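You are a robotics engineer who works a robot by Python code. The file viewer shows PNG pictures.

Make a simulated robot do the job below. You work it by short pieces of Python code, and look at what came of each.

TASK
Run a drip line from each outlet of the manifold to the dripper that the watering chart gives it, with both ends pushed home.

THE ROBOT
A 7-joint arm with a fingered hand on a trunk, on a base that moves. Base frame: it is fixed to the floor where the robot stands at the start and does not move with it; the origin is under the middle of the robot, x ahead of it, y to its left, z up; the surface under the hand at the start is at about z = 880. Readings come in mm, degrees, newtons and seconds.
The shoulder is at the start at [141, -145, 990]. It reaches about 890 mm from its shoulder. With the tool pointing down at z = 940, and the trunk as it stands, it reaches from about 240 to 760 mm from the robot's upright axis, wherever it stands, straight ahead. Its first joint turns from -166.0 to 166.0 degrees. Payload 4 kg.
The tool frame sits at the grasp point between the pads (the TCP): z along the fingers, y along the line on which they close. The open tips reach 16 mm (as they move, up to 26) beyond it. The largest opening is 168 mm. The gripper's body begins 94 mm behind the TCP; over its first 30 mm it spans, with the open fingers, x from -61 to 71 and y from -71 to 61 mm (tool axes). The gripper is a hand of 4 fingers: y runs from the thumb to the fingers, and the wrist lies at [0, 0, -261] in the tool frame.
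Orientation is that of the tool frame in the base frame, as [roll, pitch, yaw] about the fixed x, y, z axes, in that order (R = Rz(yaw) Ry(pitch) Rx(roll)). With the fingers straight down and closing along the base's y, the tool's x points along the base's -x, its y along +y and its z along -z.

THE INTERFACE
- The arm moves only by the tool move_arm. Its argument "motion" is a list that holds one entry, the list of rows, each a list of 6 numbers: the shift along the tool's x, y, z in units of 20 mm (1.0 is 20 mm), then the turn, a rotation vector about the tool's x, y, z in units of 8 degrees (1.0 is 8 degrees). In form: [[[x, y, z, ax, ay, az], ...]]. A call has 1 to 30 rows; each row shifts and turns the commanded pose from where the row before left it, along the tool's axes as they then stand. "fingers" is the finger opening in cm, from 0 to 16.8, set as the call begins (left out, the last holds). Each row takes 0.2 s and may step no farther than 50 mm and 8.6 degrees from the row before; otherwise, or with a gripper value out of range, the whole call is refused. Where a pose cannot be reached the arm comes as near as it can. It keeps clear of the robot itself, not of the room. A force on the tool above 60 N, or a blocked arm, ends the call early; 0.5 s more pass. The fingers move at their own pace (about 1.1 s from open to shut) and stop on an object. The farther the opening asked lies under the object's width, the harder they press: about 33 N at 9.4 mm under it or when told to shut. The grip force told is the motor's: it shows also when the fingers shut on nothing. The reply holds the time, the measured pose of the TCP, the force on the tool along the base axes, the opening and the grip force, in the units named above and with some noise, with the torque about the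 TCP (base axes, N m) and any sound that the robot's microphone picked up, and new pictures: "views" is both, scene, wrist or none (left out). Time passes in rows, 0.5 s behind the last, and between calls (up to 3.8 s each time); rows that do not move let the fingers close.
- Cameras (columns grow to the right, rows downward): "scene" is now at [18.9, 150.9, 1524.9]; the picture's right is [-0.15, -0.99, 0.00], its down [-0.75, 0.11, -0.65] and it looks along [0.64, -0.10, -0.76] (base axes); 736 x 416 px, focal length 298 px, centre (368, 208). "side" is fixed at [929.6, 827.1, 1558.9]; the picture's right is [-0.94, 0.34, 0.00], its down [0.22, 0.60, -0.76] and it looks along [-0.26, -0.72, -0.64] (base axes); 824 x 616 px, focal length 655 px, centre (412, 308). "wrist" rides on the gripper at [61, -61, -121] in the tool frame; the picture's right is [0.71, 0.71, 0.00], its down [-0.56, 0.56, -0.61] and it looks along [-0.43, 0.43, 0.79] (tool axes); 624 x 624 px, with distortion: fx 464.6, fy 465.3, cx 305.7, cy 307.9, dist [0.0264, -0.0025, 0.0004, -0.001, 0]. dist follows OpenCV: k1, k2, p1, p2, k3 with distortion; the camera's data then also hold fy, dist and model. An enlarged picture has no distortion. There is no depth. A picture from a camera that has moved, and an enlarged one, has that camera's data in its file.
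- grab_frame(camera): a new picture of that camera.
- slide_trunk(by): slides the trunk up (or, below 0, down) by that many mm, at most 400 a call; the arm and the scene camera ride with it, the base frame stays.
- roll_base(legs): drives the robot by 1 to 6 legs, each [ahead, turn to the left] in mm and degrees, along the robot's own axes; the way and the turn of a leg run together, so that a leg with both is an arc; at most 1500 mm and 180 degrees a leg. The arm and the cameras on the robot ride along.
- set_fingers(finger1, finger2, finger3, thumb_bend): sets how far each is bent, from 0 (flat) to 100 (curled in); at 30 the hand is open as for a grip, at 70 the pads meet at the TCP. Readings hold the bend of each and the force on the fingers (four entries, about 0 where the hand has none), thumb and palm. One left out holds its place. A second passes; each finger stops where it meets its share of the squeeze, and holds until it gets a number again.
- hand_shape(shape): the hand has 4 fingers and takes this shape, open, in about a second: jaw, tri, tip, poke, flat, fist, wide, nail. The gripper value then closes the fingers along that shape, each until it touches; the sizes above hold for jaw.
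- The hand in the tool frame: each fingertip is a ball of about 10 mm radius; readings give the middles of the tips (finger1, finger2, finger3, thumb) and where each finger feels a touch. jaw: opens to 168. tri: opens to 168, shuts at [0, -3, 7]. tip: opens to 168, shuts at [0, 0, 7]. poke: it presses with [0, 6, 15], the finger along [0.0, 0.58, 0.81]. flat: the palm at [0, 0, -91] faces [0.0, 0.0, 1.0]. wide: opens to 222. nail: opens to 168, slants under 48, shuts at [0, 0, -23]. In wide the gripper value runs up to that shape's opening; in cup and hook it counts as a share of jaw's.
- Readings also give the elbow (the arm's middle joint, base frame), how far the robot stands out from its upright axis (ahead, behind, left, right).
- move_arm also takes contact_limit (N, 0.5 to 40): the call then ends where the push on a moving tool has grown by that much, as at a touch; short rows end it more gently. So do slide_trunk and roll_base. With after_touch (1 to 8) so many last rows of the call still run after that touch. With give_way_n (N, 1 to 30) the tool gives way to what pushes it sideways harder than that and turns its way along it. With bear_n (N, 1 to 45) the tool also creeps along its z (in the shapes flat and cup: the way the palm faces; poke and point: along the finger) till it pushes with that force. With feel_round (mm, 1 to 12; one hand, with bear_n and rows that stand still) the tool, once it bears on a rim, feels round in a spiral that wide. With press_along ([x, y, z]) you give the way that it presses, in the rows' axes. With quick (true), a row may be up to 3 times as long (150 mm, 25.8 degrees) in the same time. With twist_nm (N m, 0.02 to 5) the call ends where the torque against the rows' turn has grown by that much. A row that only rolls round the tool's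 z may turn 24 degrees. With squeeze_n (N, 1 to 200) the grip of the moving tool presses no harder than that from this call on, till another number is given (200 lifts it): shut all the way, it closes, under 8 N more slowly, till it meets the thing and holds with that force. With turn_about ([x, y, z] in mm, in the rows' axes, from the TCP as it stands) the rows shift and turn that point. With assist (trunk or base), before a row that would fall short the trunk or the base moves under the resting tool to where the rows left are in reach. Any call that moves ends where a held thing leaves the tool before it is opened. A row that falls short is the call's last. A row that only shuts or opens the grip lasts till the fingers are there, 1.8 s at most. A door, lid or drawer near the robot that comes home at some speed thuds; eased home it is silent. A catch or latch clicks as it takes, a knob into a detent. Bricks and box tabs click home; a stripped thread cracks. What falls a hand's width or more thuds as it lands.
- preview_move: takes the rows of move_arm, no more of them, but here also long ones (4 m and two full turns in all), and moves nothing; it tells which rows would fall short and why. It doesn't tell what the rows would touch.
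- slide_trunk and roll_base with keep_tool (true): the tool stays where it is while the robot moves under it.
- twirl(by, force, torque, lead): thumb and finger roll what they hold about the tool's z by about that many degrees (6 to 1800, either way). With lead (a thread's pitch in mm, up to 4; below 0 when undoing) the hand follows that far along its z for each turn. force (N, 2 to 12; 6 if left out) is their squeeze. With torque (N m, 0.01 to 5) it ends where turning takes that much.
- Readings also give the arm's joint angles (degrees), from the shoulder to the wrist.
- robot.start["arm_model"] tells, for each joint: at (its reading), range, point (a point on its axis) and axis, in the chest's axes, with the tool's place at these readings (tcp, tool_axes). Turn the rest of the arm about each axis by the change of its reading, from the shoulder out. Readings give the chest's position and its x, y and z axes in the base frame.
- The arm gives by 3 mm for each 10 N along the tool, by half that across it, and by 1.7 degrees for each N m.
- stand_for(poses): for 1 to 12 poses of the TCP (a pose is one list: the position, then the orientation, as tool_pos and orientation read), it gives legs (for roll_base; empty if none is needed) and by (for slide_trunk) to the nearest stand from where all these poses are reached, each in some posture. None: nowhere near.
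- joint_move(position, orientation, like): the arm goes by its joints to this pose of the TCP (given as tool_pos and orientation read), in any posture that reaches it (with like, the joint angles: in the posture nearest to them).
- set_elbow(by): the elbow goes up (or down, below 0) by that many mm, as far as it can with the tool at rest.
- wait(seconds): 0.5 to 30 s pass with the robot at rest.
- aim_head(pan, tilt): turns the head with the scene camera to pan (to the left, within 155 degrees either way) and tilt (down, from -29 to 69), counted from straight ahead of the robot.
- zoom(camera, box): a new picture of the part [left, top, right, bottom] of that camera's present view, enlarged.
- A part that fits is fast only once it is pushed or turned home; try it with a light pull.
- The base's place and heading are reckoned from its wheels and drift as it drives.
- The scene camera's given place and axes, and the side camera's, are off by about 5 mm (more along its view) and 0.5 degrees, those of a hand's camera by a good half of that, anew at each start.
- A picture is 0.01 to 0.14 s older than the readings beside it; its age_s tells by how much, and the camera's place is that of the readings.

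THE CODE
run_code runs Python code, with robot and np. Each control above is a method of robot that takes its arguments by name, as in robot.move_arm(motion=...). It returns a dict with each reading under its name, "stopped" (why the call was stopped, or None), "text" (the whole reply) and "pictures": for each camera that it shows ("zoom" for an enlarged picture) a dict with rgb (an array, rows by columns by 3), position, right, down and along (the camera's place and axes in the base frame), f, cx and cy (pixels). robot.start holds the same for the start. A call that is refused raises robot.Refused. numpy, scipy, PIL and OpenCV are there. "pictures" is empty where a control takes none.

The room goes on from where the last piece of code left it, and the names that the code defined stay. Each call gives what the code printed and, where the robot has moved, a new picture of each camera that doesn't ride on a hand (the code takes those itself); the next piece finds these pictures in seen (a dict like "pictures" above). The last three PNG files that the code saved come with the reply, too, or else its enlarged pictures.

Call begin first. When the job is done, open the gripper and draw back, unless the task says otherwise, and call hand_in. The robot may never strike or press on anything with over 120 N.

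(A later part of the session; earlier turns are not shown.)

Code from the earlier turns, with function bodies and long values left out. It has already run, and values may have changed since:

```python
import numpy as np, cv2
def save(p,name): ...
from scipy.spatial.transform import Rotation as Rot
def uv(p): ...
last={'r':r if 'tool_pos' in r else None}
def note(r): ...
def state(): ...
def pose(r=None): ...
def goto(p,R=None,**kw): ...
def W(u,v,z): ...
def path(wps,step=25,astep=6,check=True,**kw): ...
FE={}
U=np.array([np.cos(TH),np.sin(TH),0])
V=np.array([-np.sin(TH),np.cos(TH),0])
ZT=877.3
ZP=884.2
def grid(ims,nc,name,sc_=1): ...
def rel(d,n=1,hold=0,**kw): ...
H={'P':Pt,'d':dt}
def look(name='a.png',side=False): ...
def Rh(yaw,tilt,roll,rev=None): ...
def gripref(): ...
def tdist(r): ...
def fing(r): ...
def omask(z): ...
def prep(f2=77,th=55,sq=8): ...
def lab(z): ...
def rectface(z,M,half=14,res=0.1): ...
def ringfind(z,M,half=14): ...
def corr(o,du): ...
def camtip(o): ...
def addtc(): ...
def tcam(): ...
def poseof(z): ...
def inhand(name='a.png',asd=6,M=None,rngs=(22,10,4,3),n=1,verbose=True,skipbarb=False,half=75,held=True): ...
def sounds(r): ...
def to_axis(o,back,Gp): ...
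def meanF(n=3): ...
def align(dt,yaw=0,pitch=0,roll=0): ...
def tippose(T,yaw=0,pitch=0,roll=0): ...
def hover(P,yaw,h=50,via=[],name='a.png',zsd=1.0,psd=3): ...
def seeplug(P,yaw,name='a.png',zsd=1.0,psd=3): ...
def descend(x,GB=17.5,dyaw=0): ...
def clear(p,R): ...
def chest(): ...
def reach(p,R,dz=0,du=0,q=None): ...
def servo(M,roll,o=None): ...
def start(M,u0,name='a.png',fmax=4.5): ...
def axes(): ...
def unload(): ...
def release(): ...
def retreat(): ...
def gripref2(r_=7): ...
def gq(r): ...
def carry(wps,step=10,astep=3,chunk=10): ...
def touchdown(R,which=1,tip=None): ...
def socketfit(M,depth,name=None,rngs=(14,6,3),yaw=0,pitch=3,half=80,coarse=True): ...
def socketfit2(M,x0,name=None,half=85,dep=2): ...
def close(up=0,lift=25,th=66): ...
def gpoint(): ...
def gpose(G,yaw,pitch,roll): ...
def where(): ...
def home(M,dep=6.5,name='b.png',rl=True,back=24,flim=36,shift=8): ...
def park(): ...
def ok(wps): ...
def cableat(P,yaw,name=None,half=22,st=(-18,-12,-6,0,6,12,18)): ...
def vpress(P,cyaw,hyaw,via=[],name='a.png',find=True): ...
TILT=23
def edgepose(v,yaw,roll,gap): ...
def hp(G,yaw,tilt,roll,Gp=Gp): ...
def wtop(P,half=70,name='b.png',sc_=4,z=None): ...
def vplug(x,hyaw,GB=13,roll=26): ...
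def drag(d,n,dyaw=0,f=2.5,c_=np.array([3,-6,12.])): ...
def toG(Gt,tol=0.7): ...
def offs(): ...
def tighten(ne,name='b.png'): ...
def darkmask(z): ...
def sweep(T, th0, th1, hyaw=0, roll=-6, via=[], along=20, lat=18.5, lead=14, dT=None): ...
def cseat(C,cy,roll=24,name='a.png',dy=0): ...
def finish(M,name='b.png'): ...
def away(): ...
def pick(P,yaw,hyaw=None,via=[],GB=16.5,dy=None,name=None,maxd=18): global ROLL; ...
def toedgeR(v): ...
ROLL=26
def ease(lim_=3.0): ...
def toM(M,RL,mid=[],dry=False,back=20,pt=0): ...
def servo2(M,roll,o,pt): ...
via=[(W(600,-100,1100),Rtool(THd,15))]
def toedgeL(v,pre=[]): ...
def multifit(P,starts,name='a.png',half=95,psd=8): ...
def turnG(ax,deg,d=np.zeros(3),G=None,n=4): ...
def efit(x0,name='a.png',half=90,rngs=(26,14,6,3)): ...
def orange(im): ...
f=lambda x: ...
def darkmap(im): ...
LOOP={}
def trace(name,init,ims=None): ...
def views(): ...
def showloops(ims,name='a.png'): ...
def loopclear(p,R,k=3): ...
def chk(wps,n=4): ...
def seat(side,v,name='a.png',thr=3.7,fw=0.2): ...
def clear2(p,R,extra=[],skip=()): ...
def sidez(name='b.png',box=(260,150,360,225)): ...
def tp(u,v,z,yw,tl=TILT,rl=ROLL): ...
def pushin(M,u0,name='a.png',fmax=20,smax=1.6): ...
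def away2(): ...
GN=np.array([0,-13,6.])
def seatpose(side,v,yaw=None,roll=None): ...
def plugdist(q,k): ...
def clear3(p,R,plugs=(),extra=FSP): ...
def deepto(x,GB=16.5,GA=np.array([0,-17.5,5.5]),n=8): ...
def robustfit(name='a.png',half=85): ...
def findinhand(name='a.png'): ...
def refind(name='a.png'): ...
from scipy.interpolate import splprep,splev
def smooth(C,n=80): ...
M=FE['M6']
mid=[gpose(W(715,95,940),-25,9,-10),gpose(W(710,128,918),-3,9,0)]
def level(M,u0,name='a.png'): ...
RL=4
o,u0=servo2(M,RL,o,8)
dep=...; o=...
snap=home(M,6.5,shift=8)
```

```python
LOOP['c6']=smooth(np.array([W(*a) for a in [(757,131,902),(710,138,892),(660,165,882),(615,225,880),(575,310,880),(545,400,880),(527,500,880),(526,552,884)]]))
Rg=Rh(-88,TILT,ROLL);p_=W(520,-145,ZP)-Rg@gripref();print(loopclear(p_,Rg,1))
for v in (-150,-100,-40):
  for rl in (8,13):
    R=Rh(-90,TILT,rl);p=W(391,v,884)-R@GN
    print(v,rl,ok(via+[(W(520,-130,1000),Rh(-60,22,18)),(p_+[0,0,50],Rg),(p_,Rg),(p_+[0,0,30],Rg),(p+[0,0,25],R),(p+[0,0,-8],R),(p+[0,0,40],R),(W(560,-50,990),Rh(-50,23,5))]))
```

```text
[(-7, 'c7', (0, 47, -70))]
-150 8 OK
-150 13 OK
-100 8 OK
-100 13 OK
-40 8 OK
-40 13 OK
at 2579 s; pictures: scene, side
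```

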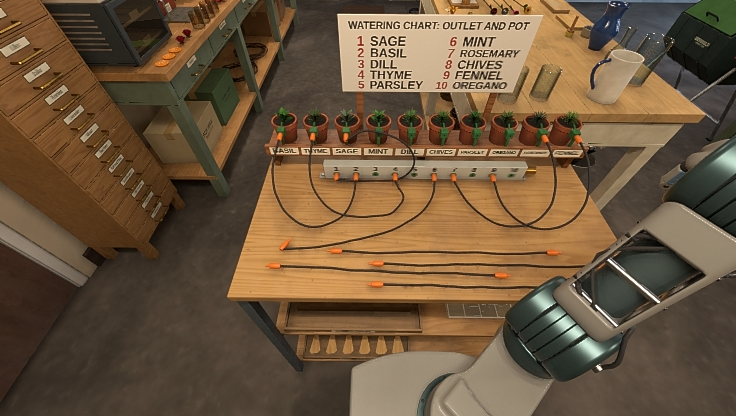

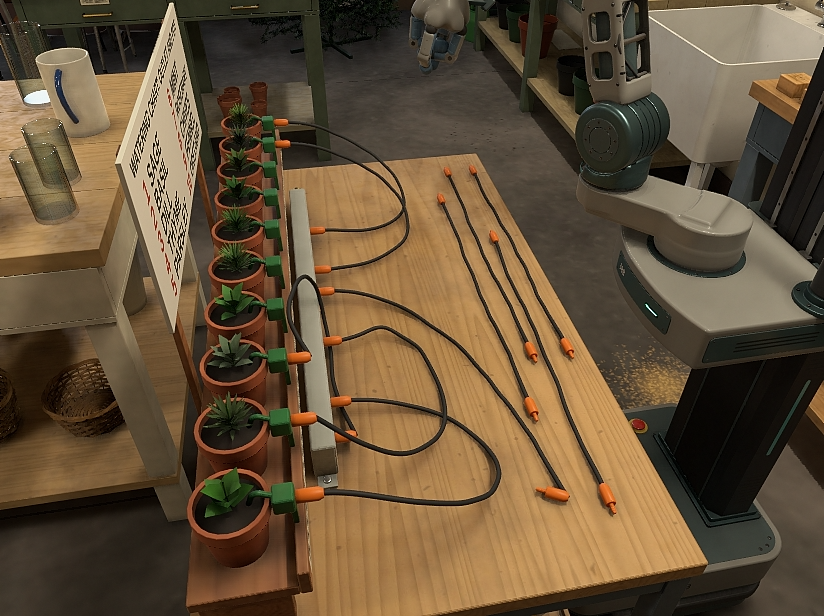

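```python
prep(78,56,8);o=pick(W(520,-145,ZP),-90,-86,via=via+[(W(515,-130,1000),Rh(-60,22,18))],name='a.png',GB=17.5)
```

```text
plug [ 518.4 -154.   884.3] [-89.6   0.3] q 0.95 155 155 j [9.2, 10.5, 29.5, 105.9, 50.6, 49.7, -56.8]
dy 4 (123.3, (0, 0, -261), 'drip') OK
STOP stopped in row 13: the force on the tool changed by as much as was asked; the commanded po
err [0.8 0.  4.9] [0.0, 0.0, 0.1, 0.0, 0.0, 0.0]
b 78.0 56.0 tips [-5.1, -5.6] [-38.4, 6.1] ff 0.0 0.0 touch [None, None] None F [-0.4  0.3  0.7]
b 78.0 63.0 tips [-4.9, -5.3] [-29.0, 10.2] ff 1.6 7.9 touch [[0.8, -6.4, -5.3], [4.8, -29.3, 18.8]] 33.5 F [-2.8 -0.1  6.8]
b 78.0 64.0 tips [-4.5, -5.1] [-28.2, 9.3] ff 3.5 2.9 touch [[0.9, -7.4, -0.6], [0.5, -19.8, 8.7]] 15.5 F [ 0.4 -0.8  0.3]
gq [-2.9  4.5]
Traceback (most recent call last):
  File "code265", line 1, in <module>
    prep(78,56,8);o=pick(W(520,-145,ZP),-90,-86,via=via+[(W(515,-130,1000),Rh(-60,22,18))],name='a.png',GB=17.5)
                    ~~~~^^^^^^^^^^^^^^^^^^^^^^^^^^^^^^^^^^^^^^^^^^^^^^^^^^^^^^^^^^^^^^^^^^^^^^^^^^^^^^^^^^^^^^^^
  File "code163", line 12, in pick
    descend(x,GB=GB,dyaw=dy);close(lift=0);rel(W(-4 if uv(G)[0]>640 and x[3]<0 else 0,0,20),4)
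                             ~~~~~^^^^^^^^
  File "code104", line 11, in close
    if not tdist(r) or r['finger forces'][4]<3: raise RuntimeError('no grip')
                                                ^^^^^^^^^^^^^^^^^^^^^^^^^^^^^
RuntimeError: no grip
at 2598 s; pictures: scene, side, a.png
```

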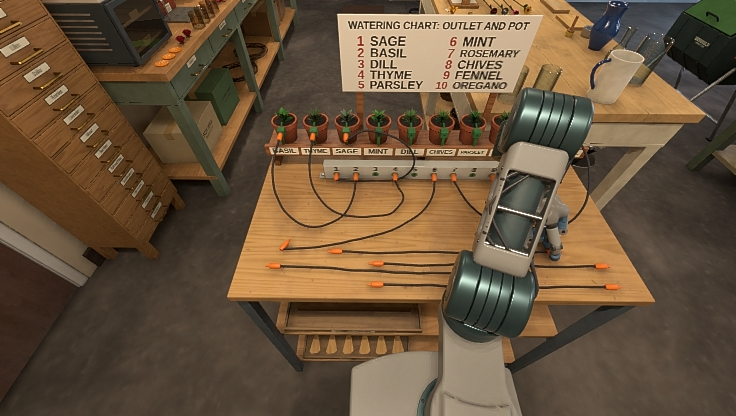

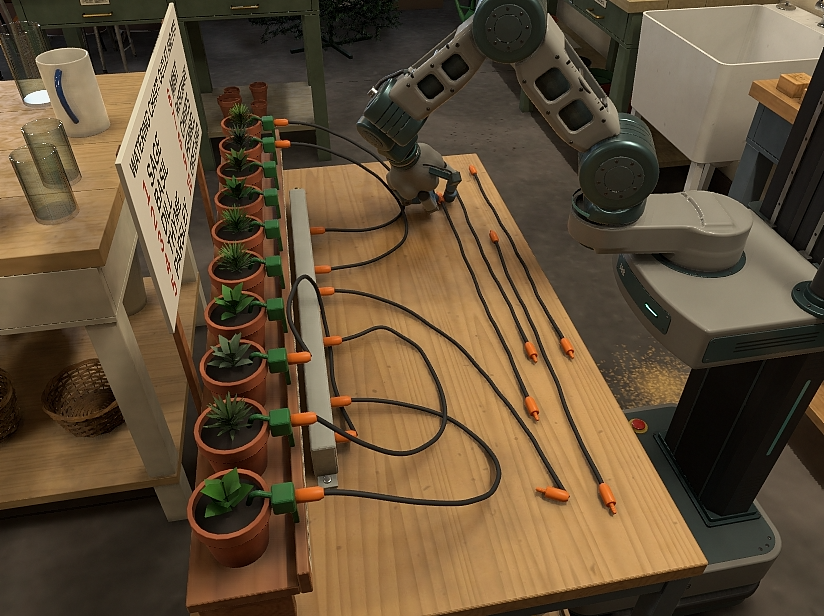

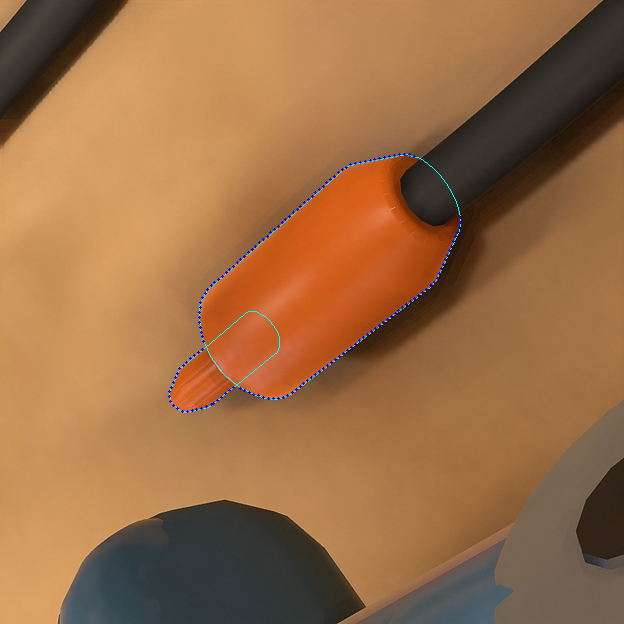

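```python
r=note(robot.set_fingers(thumb_bend=66));fing(r);r=rel(W(0,0,20),4,hold=1);fing(r);o=findinhand('a.png');where()
```

```text
b 77.0 64.0 tips [-4.2, -4.6] [-26.9, 9.2] ff 7.1 6.6 touch [[-0.5, -7.0, 2.7], [1.2, -18.8, 8.6]] 13.3 F [ 0.4 -0.4  0. ]
b 77.0 64.0 tips [-4.2, -4.6] [-26.9, 9.2] ff 7.0 6.6 touch [[-1.1, -7.4, 2.8], [1.4, -18.4, 9.2]] 13.0 F [-0.1 -0.1  0. ]
fit 83 86 tries 19 yaw,pitch [-89.5   2.7] G [  0.  -12.3  10.5] GB 14.9 offs 8.7 d [-0.94, 0.1, 0.34]
  f2 [ 534.9 -137.2  915. ] th [ 508.6 -140.2  912.8] G [ 521.3 -141.6  905.5] [  0.  -12.3  10.5]
at 2601 s; pictures: scene, side, a.png
```

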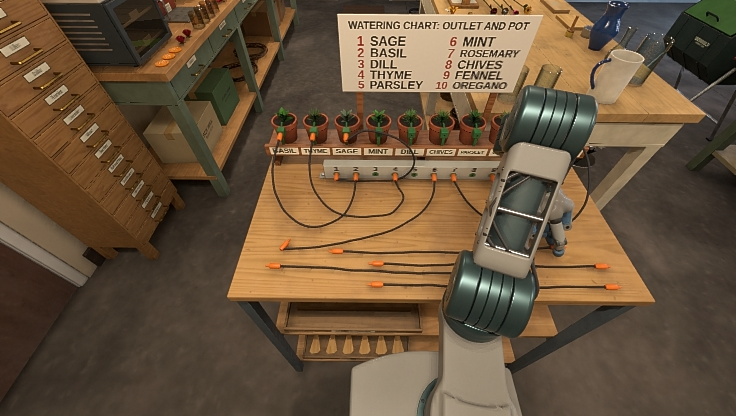

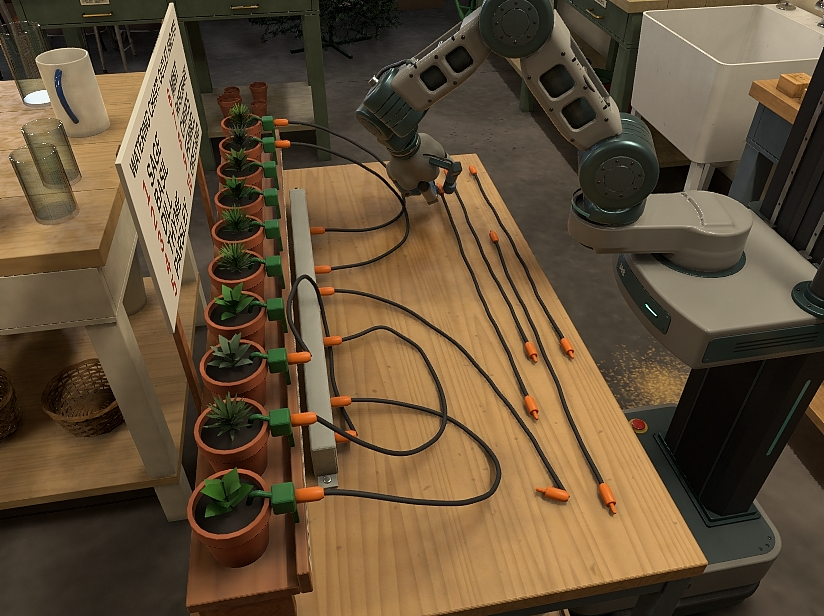

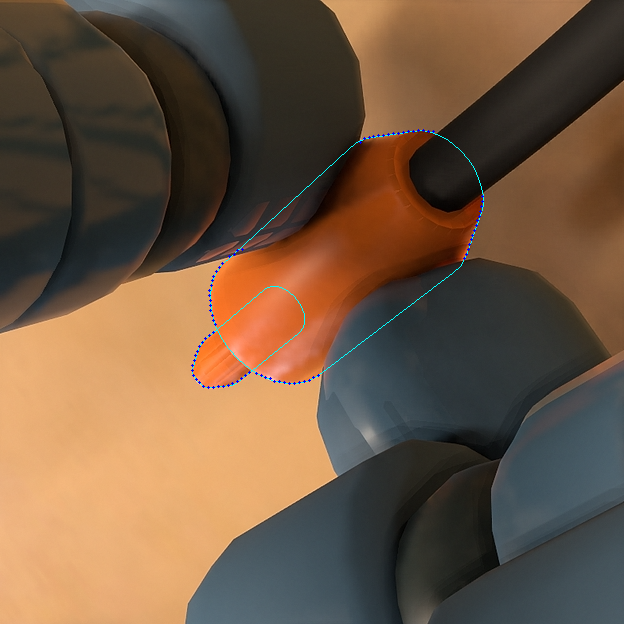

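```python
p,R=pose();g=uv(p+R@gpoint()[0])
def curroll():
    p,R=pose();d=R@H['d'];yw=np.degrees(np.arctan2(d@V,d@U));pt=np.degrees(np.arcsin(d[2]));R0=align(H['d'],yw,pt,0);return -np.degrees(Rot.from_matrix(R@R0.T).as_rotvec()@d)
print('roll now',curroll())
v=-140
wps=[gpose(W(505,v,940),-90,0,26),gpose(W(420,v,935),-94,0,22),gpose(W(396,v,900),-93,0,13)]
if chk(wps): r=carry(wps,chunk=8);state();o=inhand(None);print(offs())
wtop(W(400,v,ZT),half=45,name='a.png',sc_=7,z=ZT)
```

```text
roll now 24.160575058805033
    ((40.1, (0, 46, -38), 'table'), (12, 'c7', (0, 46, -38)))
    ((64.7, (0, 46, -38), 'table'), (53, 'c7', (0, 46, -38)))
    ((39.0, (40, 0, -39), 'table'), (111, 'c9', (0, 46, -38)))
OK
  c [ 467.6 -166.8  937.6] ff 7.1 6.6 13.2 [-3.   7.6] F [ 0.6 -0.4 -0.3]
  c [ 404.1 -166.   913.9] ff 7.1 6.6 13.8 [-3.3  8.5] F [-0.  -0.4  0.3]
  c [ 394.  -165.6  900.1] ff 7.2 6.7 11.8 [-4.8  9.6] F [ 0.8 -0.6  0.2]
inhand tip [-25.9 -10.5  18.4] yaw,pitch [-94.8   3.4] GB 15.5 G-c [1.2 1.1 3.7] n 98 95
9.1
at 2606 s; pictures: scene, side, a.png
```

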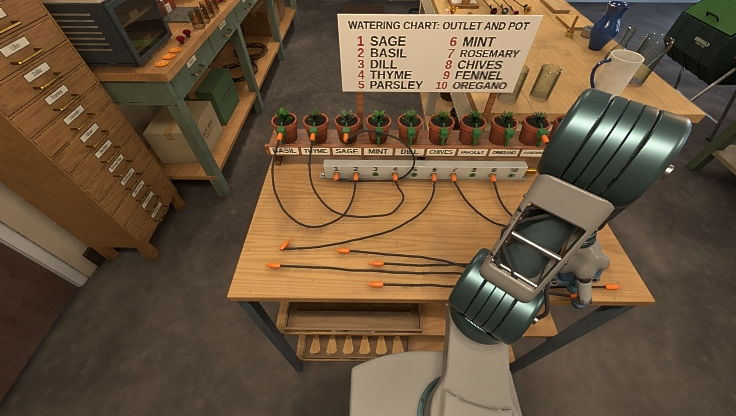

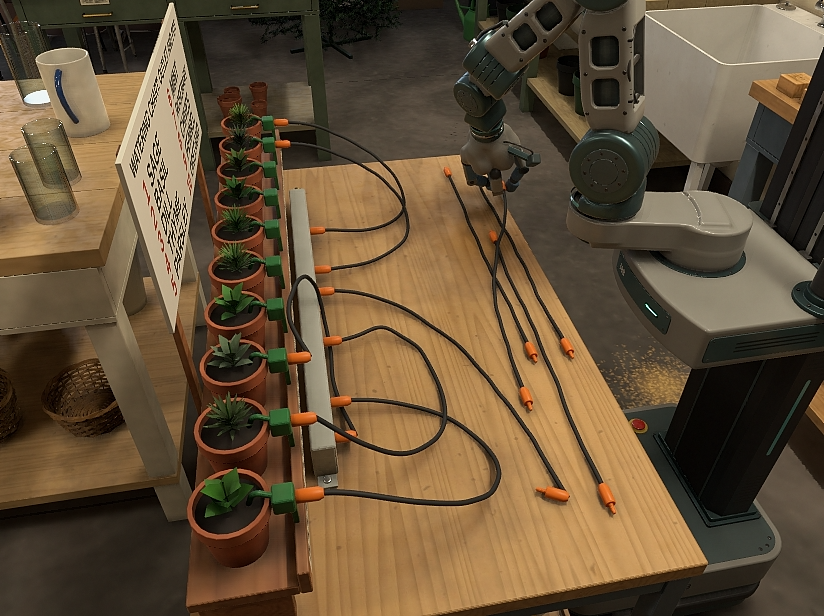

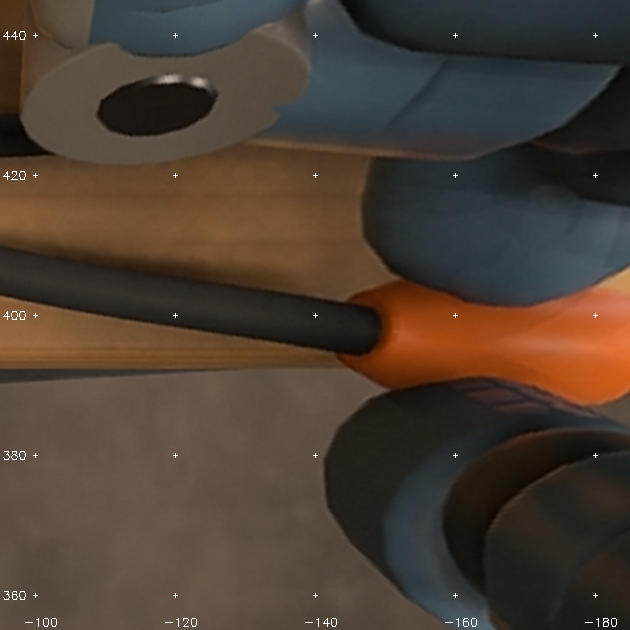

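```python
def seat2(Gc,na,ne,name='a.png',thr=3.2,fw=0.1,see=True):
    state()
    if see: o=inhand(None)
    toG(Gc+5*na)
    r=rel(-na*11,11,contact_limit=2.2);r=state();fing(r);where()
    if not tdist(r): raise RuntimeError('lost at the edge')
    r=rel([0,0,0],2,squeeze_n=2.5);d=pose()[1]@H['d'];st=1.4
    for i in range(13):
        r=rel(-st*ne+fw*d,1,hold=2)
        if i>=1:
            try: o=inhand(None,verbose=False,rngs=(18,8,3),held=False)
            except RuntimeError: o=dict(nq=0)
            if o['nq']<70: o=refind(None)
            print('   ',gpoint()[0],offs(),round(gpoint()[1],1),o['nq'],o['x'][3:],'ff',r['finger forces'][1],r['finger forces'][4],uv(np.array(r['contact_force'])))
            if offs()<thr: break
            if offs()<6.5: st=0.9
            if offs()<4.3: st=0.7
        if np.linalg.norm(r['contact_force'])>10: break
    if name: save(o['im'],name)
    return ne
def seatF(v,**kw): return seat2(W(393.5,v,884.1),W(-0.15,0,0.99),W(-0.28,0,0.96),**kw)
ne=seatF(v,see=False,fw=0);where()
```

```text
STOP stopped in row 8: the force on the tool changed by as much as was asked; the commanded pos
b 77.0 64.0 tips [-4.3, -4.7] [-26.9, 9.2] ff 7.8 6.6 touch [[0.2, -7.0, 1.9], [-0.2, -19.6, 8.3]] 14.1 F [ 0.2 -0.3  0.2]
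  f2 [ 405.5 -137.1  894.3] th [ 380.  -139.1  887.2] G [ 393.9 -141.2  882.2] [  0.  -12.1  10.7]
    [  0.  -13.    9.3] 8.0 15.7 103 [-93.7   1.2] ff 4.5 3.1 [ 0.8 -0.2  4.1]
    [  0.  -13.6   8.5] 7.4 16.0 104 [-93.7   1. ] ff 4.0 3.6 [-2.1 -0.5  3.6]
    [  0.  -14.4   7.2] 5.1 16.4 106 [-93.6   1. ] ff 5.3 3.9 [-1.8  0.1  6.1]
    [  0.  -15.4   5.5] 3.4 17.0 115 [-93.6   1. ] ff 6.4 3.8 [-0.3 -0.5  5.2]
    [  0.  -15.6   5.2] 3.0 17.1 110 [-93.6   1. ] ff 5.6 2.6 [ 0.9 -0.   3.8]
  f2 [ 407.6 -137.1  891.8] th [ 380.7 -139.5  881.6] G [ 393.8 -139.2  883.4] [  0.  -15.6   5.2]
at 2619 s; pictures: scene, side, a.png
```

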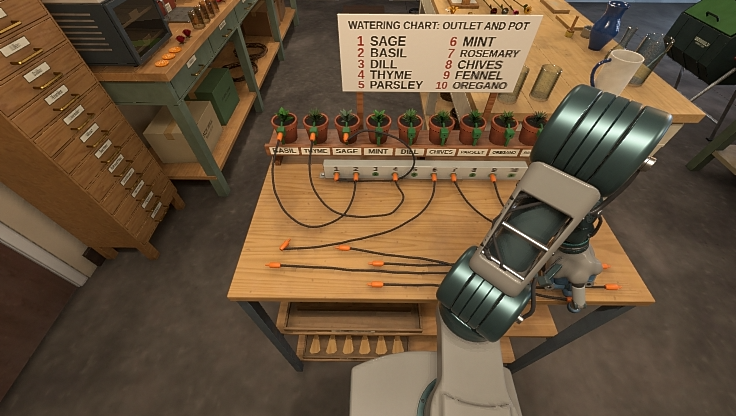

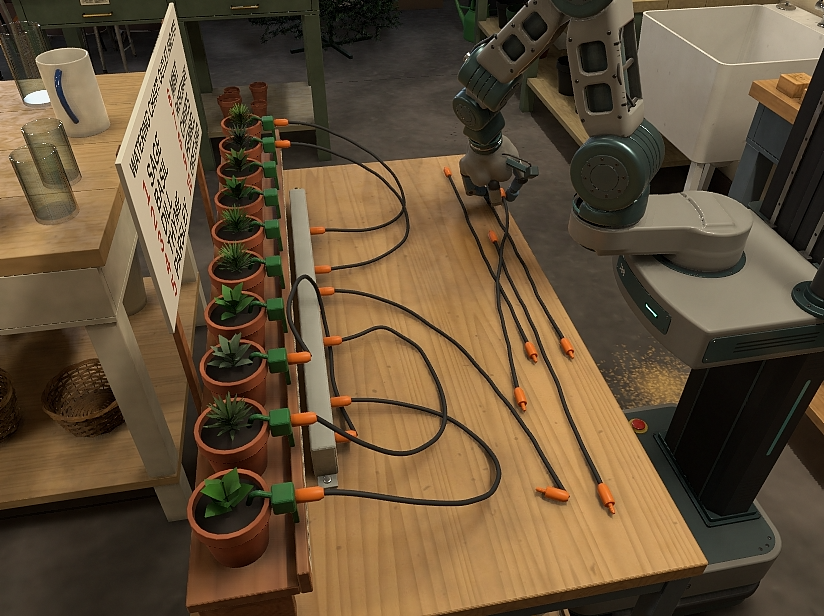

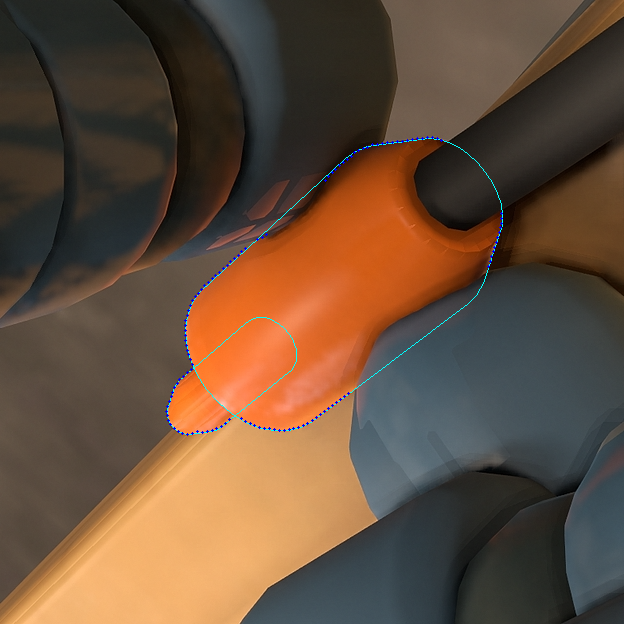

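```python
r=rel(-0.9*ne,1,hold=2);o=inhand(None,verbose=False,rngs=(14,6,3),held=False);print(offs(),o['nq']);fing(r)
if 0<offs()<3.3: ease();o=tighten(ne);print(H['d'])
```

```text
2.2 111
b 78.0 64.0 tips [-4.5, -6.8] [-27.7, 10.4] ff 6.1 2.7 touch [[0.5, -8.3, -4.0], [-0.7, -21.8, 5.1]] 16.3 F [ 0.2 -1.6  4.2]
eased [ 0.1 -0.4  2.5]
b 78.0 64.0 tips [-4.9, -6.9] [-27.7, 10.4] ff 3.3 2.3 touch [[0.1, -5.2, -9.9], [-1.2, -21.7, 4.9]] 22.2 F [-0.4 -0.1  0.5]
b 78.0 66.0 tips [-5.8, -5.0] [-27.7, 12.1] ff 8.0 4.0 touch [[3.4, -8.6, 0.8], [-0.5, -23.0, 6.0]] 15.8 F [1.1 1.  4.5]
b 77.0 67.0 tips [-3.0, -4.5] [-25.3, 10.5] ff 14.8 12.1 touch [[0.7, -7.5, -1.4], [0.5, -20.1, 4.9]] 14.1 F [-0.3  0.8  4.3]
b 77.0 67.0 tips [-3.2, -3.7] [-24.2, 11.6] ff 12.1 12.1 touch [[0.6, -7.5, -0.8], [-0.3, -19.5, 5.0]] 13.4 F [ 0.7  0.6 -0.3]
b 77.0 67.0 tips [-3.2, -3.7] [-24.2, 11.6] ff 12.1 12.2 touch [[0.3, -7.4, -1.0], [0.1, -18.6, 5.9]] 13.2 F [-0.6  0.4 -0.5]
fit 82 83 tries 19 yaw,pitch [-92.6   1.7] G [  0.  -13.1   6.7] GB 17.6 offs 2.6 d [-0.94, 0.11, 0.31]
  f2 [ 404.5 -137.   903. ] th [ 380.3 -137.8  893.5] G [ 392.3 -138.5  895.7] [  0.  -13.1   6.7]
gq [-4.2  2.7] offs 2.6
[-0.9  0.1  0.3]
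at 2630 s; pictures: scene, side, b.png
```

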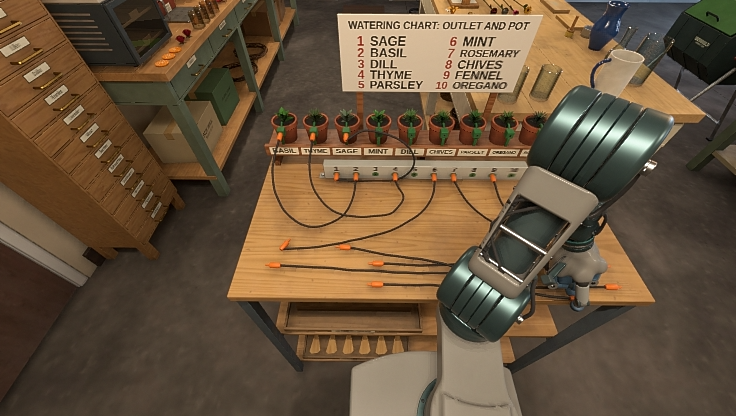

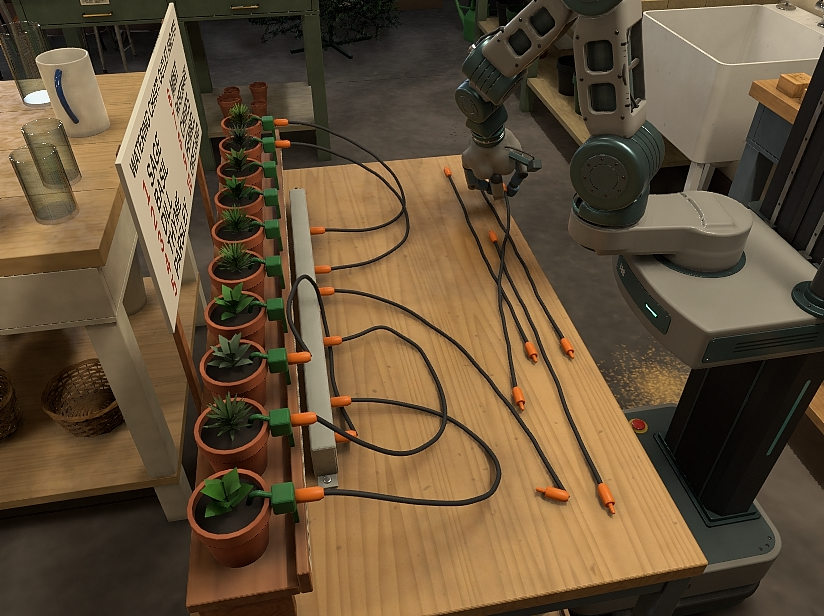

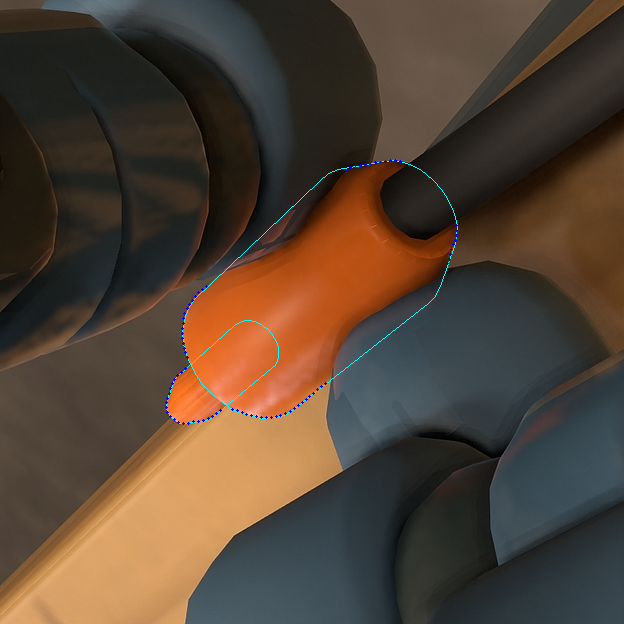

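```python
M=FE['M8'];RL=3
wps=[gpose(W(410,-140,960),-92,0,10),gpose(W(500,-200,990),-85,0,8),gpose(W(585,-305,1000),-75,0,5),gpose(W(600,-230,1015),-35,0,3),gpose(W(640,-80,1005),0,0,3),gpose(W(700,0,950),0,3,3)]
if chk(wps+[tippose(M+W(-42,0,4),0,4,RL),tippose(M+W(-5,0,0),0,4,RL)]): r=carry(wps,step=14,astep=3.5,chunk=15);o=inhand(None)
```

```text
((47.6, (40, 0, -39), 'table'), (126, 'c9', (0, 46, -38)))
    ((105.6, (40, 0, -39), 'table'), (101, 'c7', (0, 46, -38)))
    ((131.6, (40, 0, -39), 'table'), (67, 'c9', (0, 46, -38)))
    ((143.9, (40, 0, -39), 'table'), (71, 'c9', (0, 20, -20)))
    ((145.6, (40, 0, -39), 'table'), (55, 'c7', (0, -24, 11)))
    ((81.4, (-16, 0, -25), 'manifold'), (52, 'c9', (0, -24, 11)))
    ((41.3, (40, 0, -39), 'table'), (22, 'c7', (0, 20, -20)))
    ((13.4, (-28, 0, -33), 'manifold'), (18, 'c7', (0, 20, -20)))
OK
  c [ 519.2 -250.8  990.9] ff 12.0 12.0 13.1 [-6.6  3.1] F [ 0.1 -0.9  0.8]
  c [ 611.5 -284.5 1008.3] ff 11.9 11.9 13.7 [-5.9  3.5] F [ 0.4  0.5 -0.1]
  c [ 661.6 -107.1 1008. ] ff 11.7 11.8 12.7 [-6.7  3.8] F [-0.6 -0.6  0.2]
  c [731.    0.7 952. ] ff 11.2 11.9 12.2 [-6.3  3.6] F [-0.1 -0.4  0.5]
inhand tip [-27.9  -7.5  14.5] yaw,pitch [4.7 5.1] GB 18.1 G-c [1.  0.7 3.2] n 82 82
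at 2644 s; pictures: scene, side, 4577_zoom.png
```

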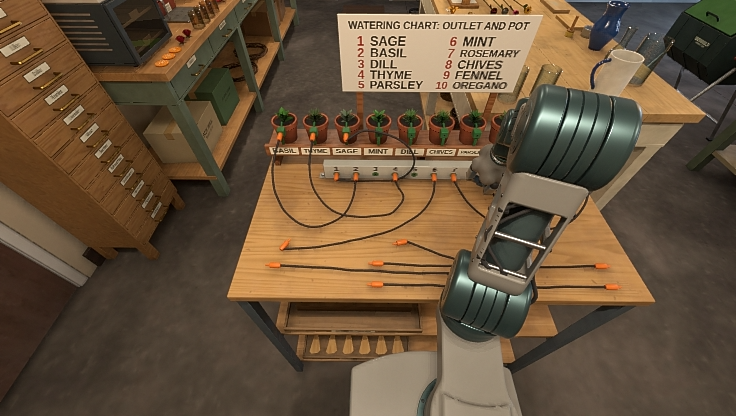

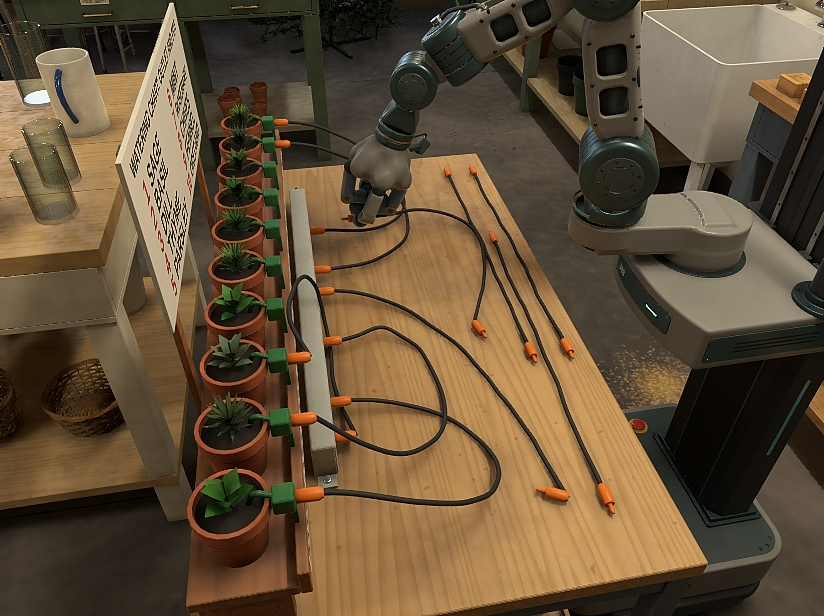

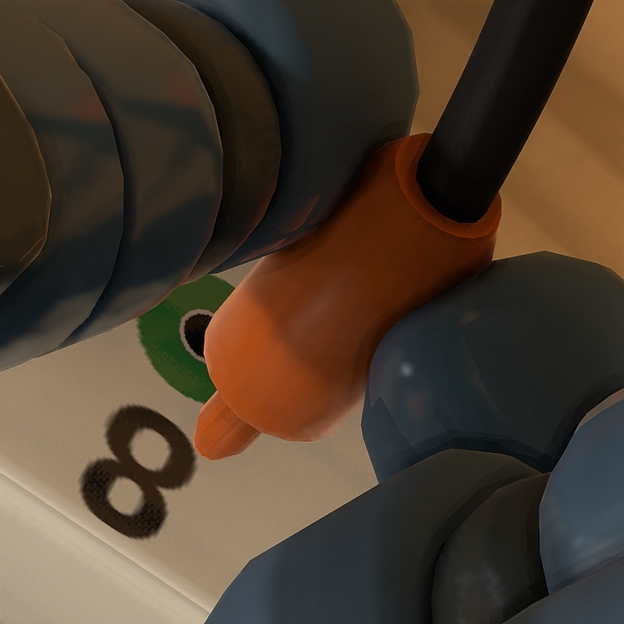

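```python
o=toM(M,RL,[],pt=4);o,u0=servo2(M,RL,o,4);o,dep=level(M,u0,name='b.png')
if dep>2.5: o,dep,snap=pushin(M,2.0); print(dep,snap)
```

```text
[(42.0, (-40, 0, -42), 'manifold'), (21.4, (-40, 0, -42), 'manifold'), (-1.1, (-28, 0, -33), 'manifold')] OK
  c [762.9  10.4 901. ] ff 11.3 11.5 13.4 [-4.9  3. ] F [-0.2 -0.4  0.3]
inhand tip [-27.3  -6.4  15.5] yaw,pitch [1.6 1.8] GB 18.9 G-c [ 1.2 -0.   3.7] n 76 73
 hole-M [0.  0.3 1.2] 0.9 tip-hole [-21.4   0.3  -1.8]
inhand tip [-27.3  -6.   16.2] yaw,pitch [0.7 3.2] GB 18.8 G-c [1.3 0.4 3.4] n 83 82
 hole-M [-0.   0.  -0.7] 0.89 tip-hole [-15.8   2.6   2. ]
  tip-hole [-8.8 -0.  -0.5] 0.89 84 [1.  2.3]
  tip-hole [-4.9 -0.3 -0.7] 0.78 85 [1.2 1.6]
b 76.0 67.0 tips [-0.9, -2.6] [-24.2, 11.6] ff 11.7 11.2 touch [[-0.7, -6.7, 0.3], [-0.3, -18.6, 6.6]] 13.5 F [-1.   0.1  0.5]
  depth [ 2.7 -0.  -1. ] [1.9 1.5] 61 [-1.1  0.5  0.1]
b 76.0 67.0 tips [-0.9, -2.6] [-24.2, 11.6] ff 11.9 11.2 touch [[-0.5, -7.3, -0.1], [0.4, -19.9, 5.6]] 13.9 F [-2.1  0.6  0.2]
  depth [ 3.4  0.2 -2.1] [2.7 0.7]
  depth [4.9 0.7 0.6] slip [-0.1 -0.1  0. ] [2.4 0.6] F [-3.4  0.2  0.2] ff [0.0, 11.7] [-5.4  3.1] [] 61
  depth [ 5.5 -0.3 -2.2] slip [ 0.2 -0.2 -0.3] [2.1 0.4] F [-4.3  0.1 -0.2] ff [0.1, 11.4] [-4.9  2.9] [] 62
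  depth [ 7.3 -0.  -0.8] slip [-0.5 -0.2  0.3] [2.5 0.3] F [-5.4  0.2  0.3] ff [0.1, 11.8] [-5.2  2.3] [] 67
  depth [ 6.6 -0.6 -0.6] slip [-1.  -0.1  0.4] [2.9 0. ] F [-7.   0.2  0. ] ff [0.1, 12.0] [-4.9  2.9] [] 67
  depth [ 7.9 -0.2 -0.2] slip [-0.9 -0.1  0.5] [3.  1.1] F [-8.8  0.9  0.7] ff [0.0, 12.9] [-4.2  3.3] [] 67
  depth [ 7.9  0.1 -0.7] slip [-1.  -0.2  0.6] [3. 1.] F [-10.8   1.    0.7] ff [0.1, 13.3] [-4.8  4.2] [] 66
  depth [ 8.4 -0.8 -1.1] slip [-1.5 -0.3  0.7] [2.6 1.1] F [-11.7   1.3   0.8] ff [0.0, 13.8] [-5.9  3.3] [] 68
  depth [ 7.7 -0.3 -1.5] slip [-2.  -0.6  0.4] [2.1 0.6] F [-11.7   0.4  -0.2] ff [0.0, 12.6] [-6.3  3.9] [] 68
7.695890694996087 False
at 2677 s; pictures: scene, side, b.png, a.png
```

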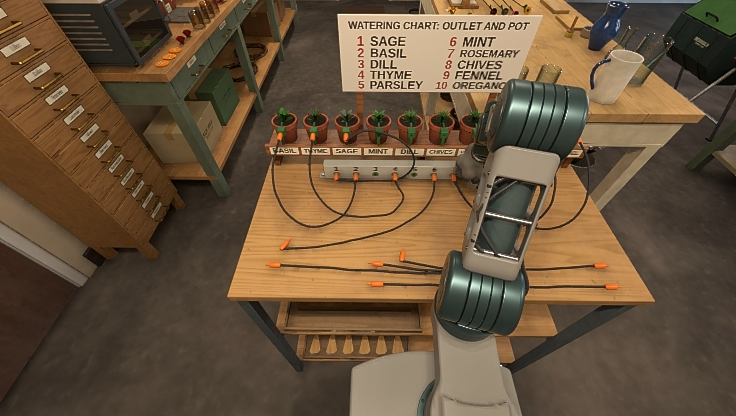

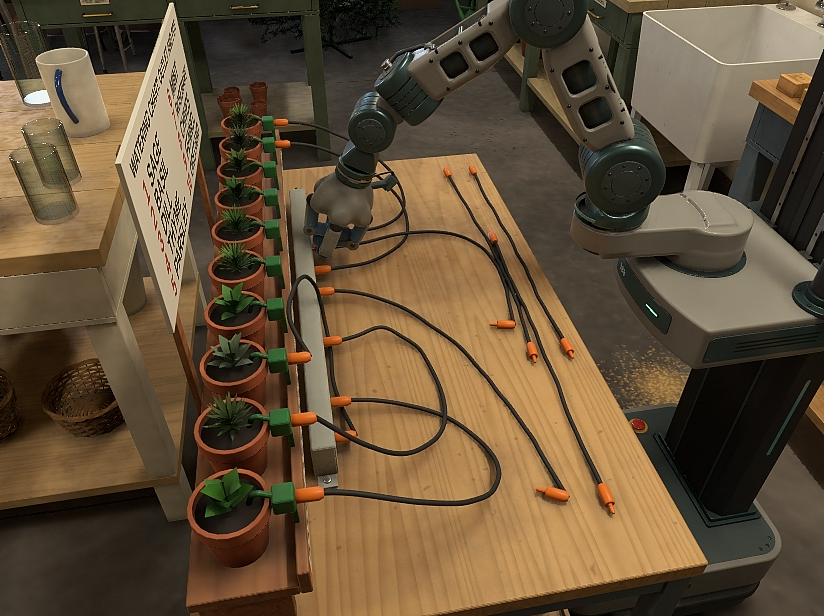

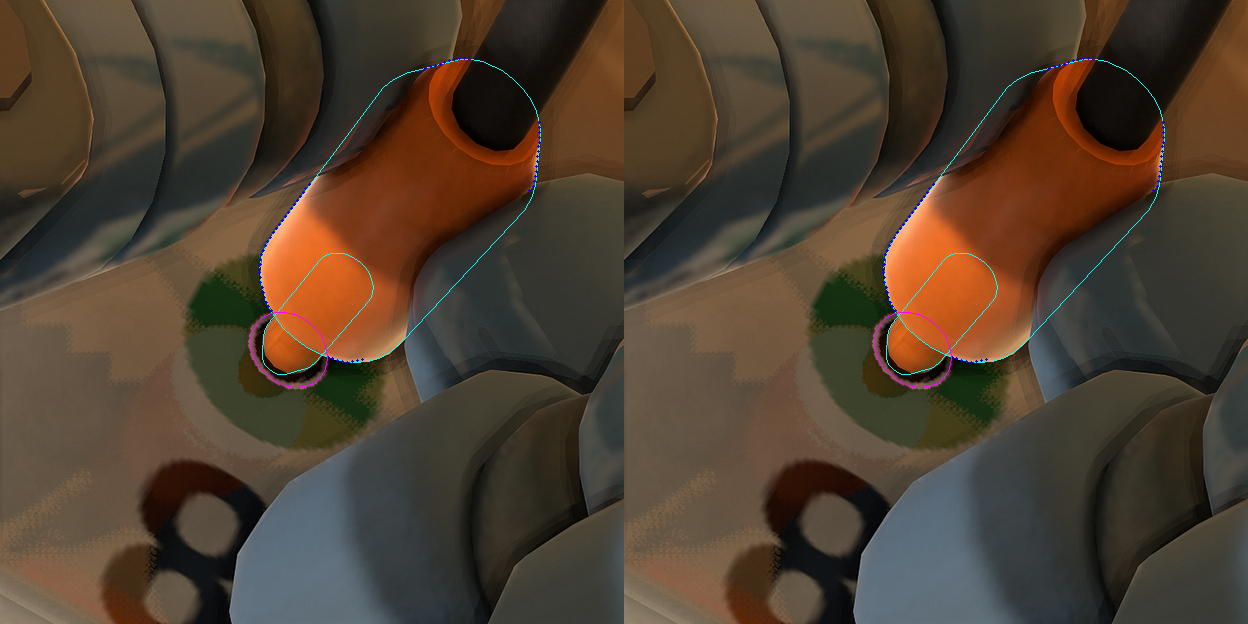

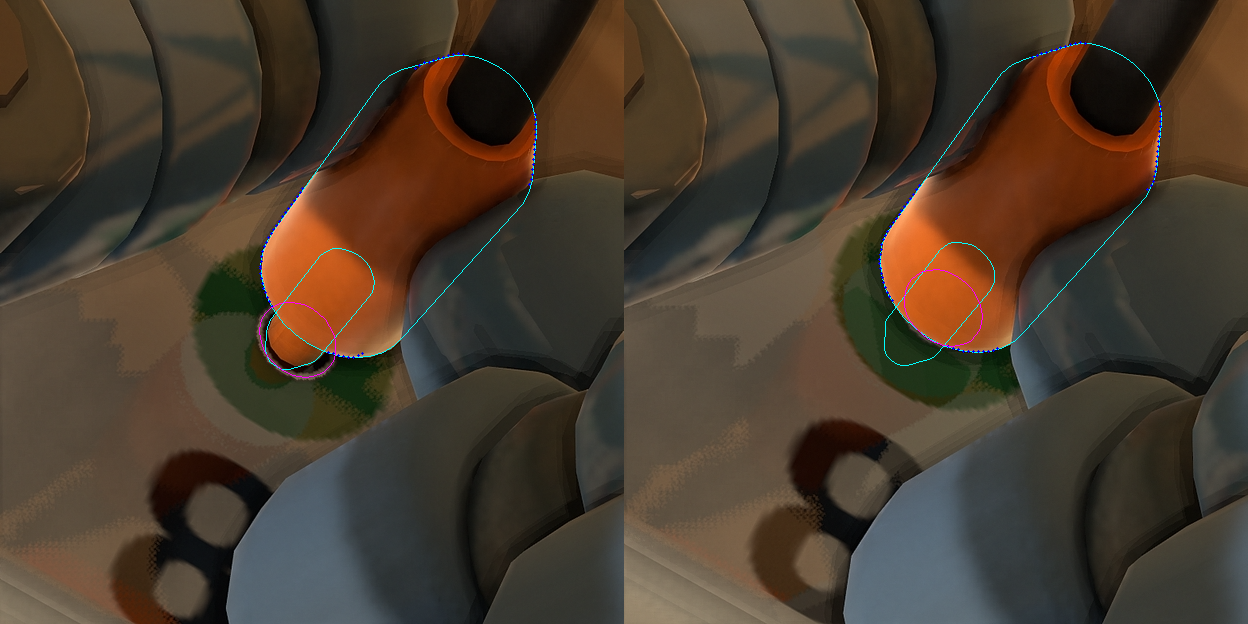

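```python
snap=home(M,8,shift=9)
if snap: away();park();z=look('a.png')
```

```text
socket: face-M [-4.1 -0.4 -1.2] yaw,pitch [2.8 0.2] n 102 99
  to taper [ 0.6 -2.5 -2.5]
b 76.0 68.0 tips [-1.9, -2.3] [-22.3, 10.4] ff 10.6 11.2 touch [[-3.6, -6.0, 3.1], [-2.1, -15.8, 8.3]] 11.2 F [-3.2  0.5  1.1]
   [ 0.2 -0.1 -0.4] F [-9.6 -0.4  0.7] [0.0, 13.5] 13.0 []
   [1.9 0.9 0.2] F [-13.3   0.6   0.3] [0.0, 15.2] 12.9 []
   [4.9 0.  1.2] F [-9.8  0.5  0.6] [0.0, 14.2] 12.2 ['heard: snap']
   [ 4.7 -0.4  0. ] F [-16.1   1.5   1.6] [0.1, 16.4] 12.3 []
socket: face-M [ 0.3 -0.1 -0.1] yaw,pitch [ 1.1 -0.8] n 100 99
SNAP
at 2708 s; pictures: scene, side, b.png, a.png
```

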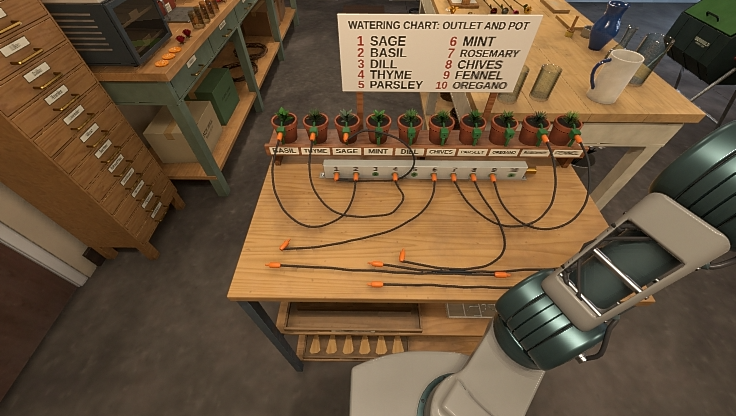

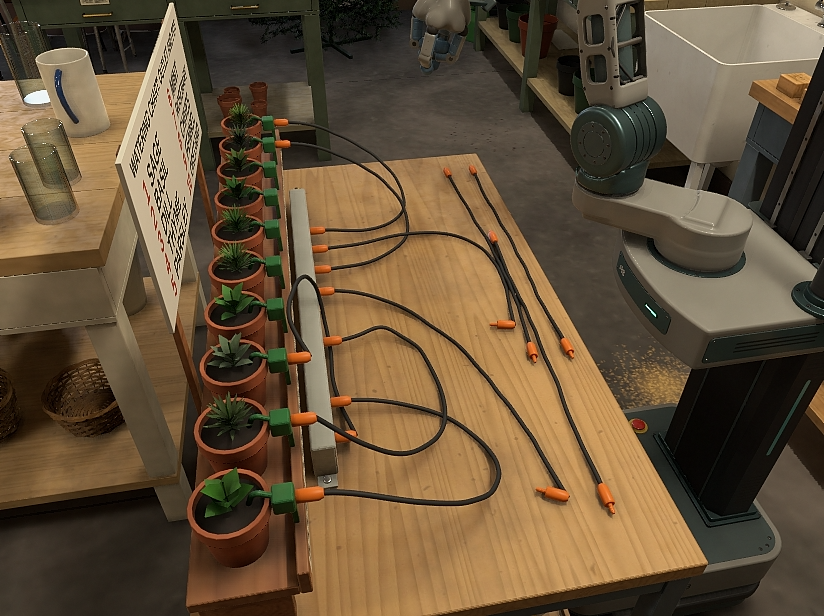

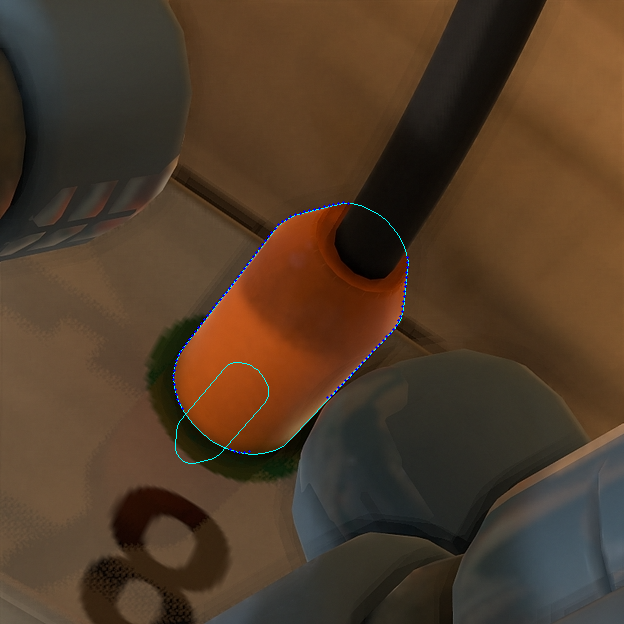

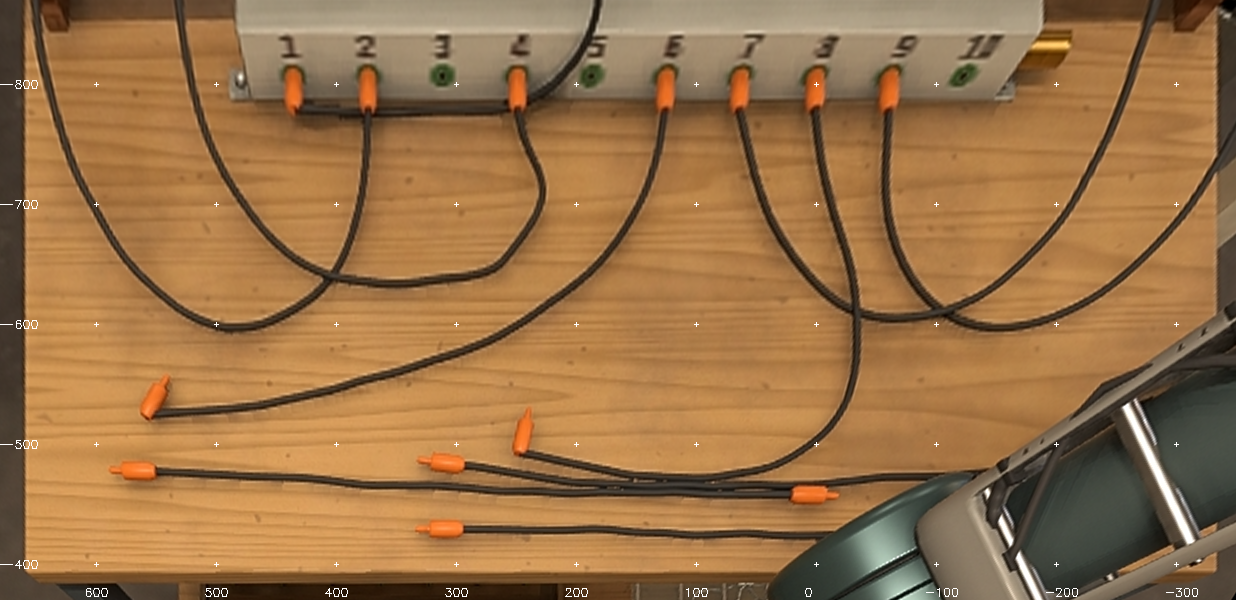

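```python
prep(77,50,8);R=Rh(0,20,-6);r=state();tpp=np.array(r['fingertips'][3]);tpp[0]=0
P=W(488,215,ZT+3);wps=via+[(W(520,150,1020),R),(P+W(0,22,50)-R@tpp,R)];print(ok(wps+[(P+W(0,0,10)-R@tpp,R),(P+W(80,0,10)-R@tpp,R)]))
path(wps);state();wtop(W(495,235,ZT),half=70,name='a.png')
```

```text
OK
at 2718 s; pictures: scene, side, a.png
```

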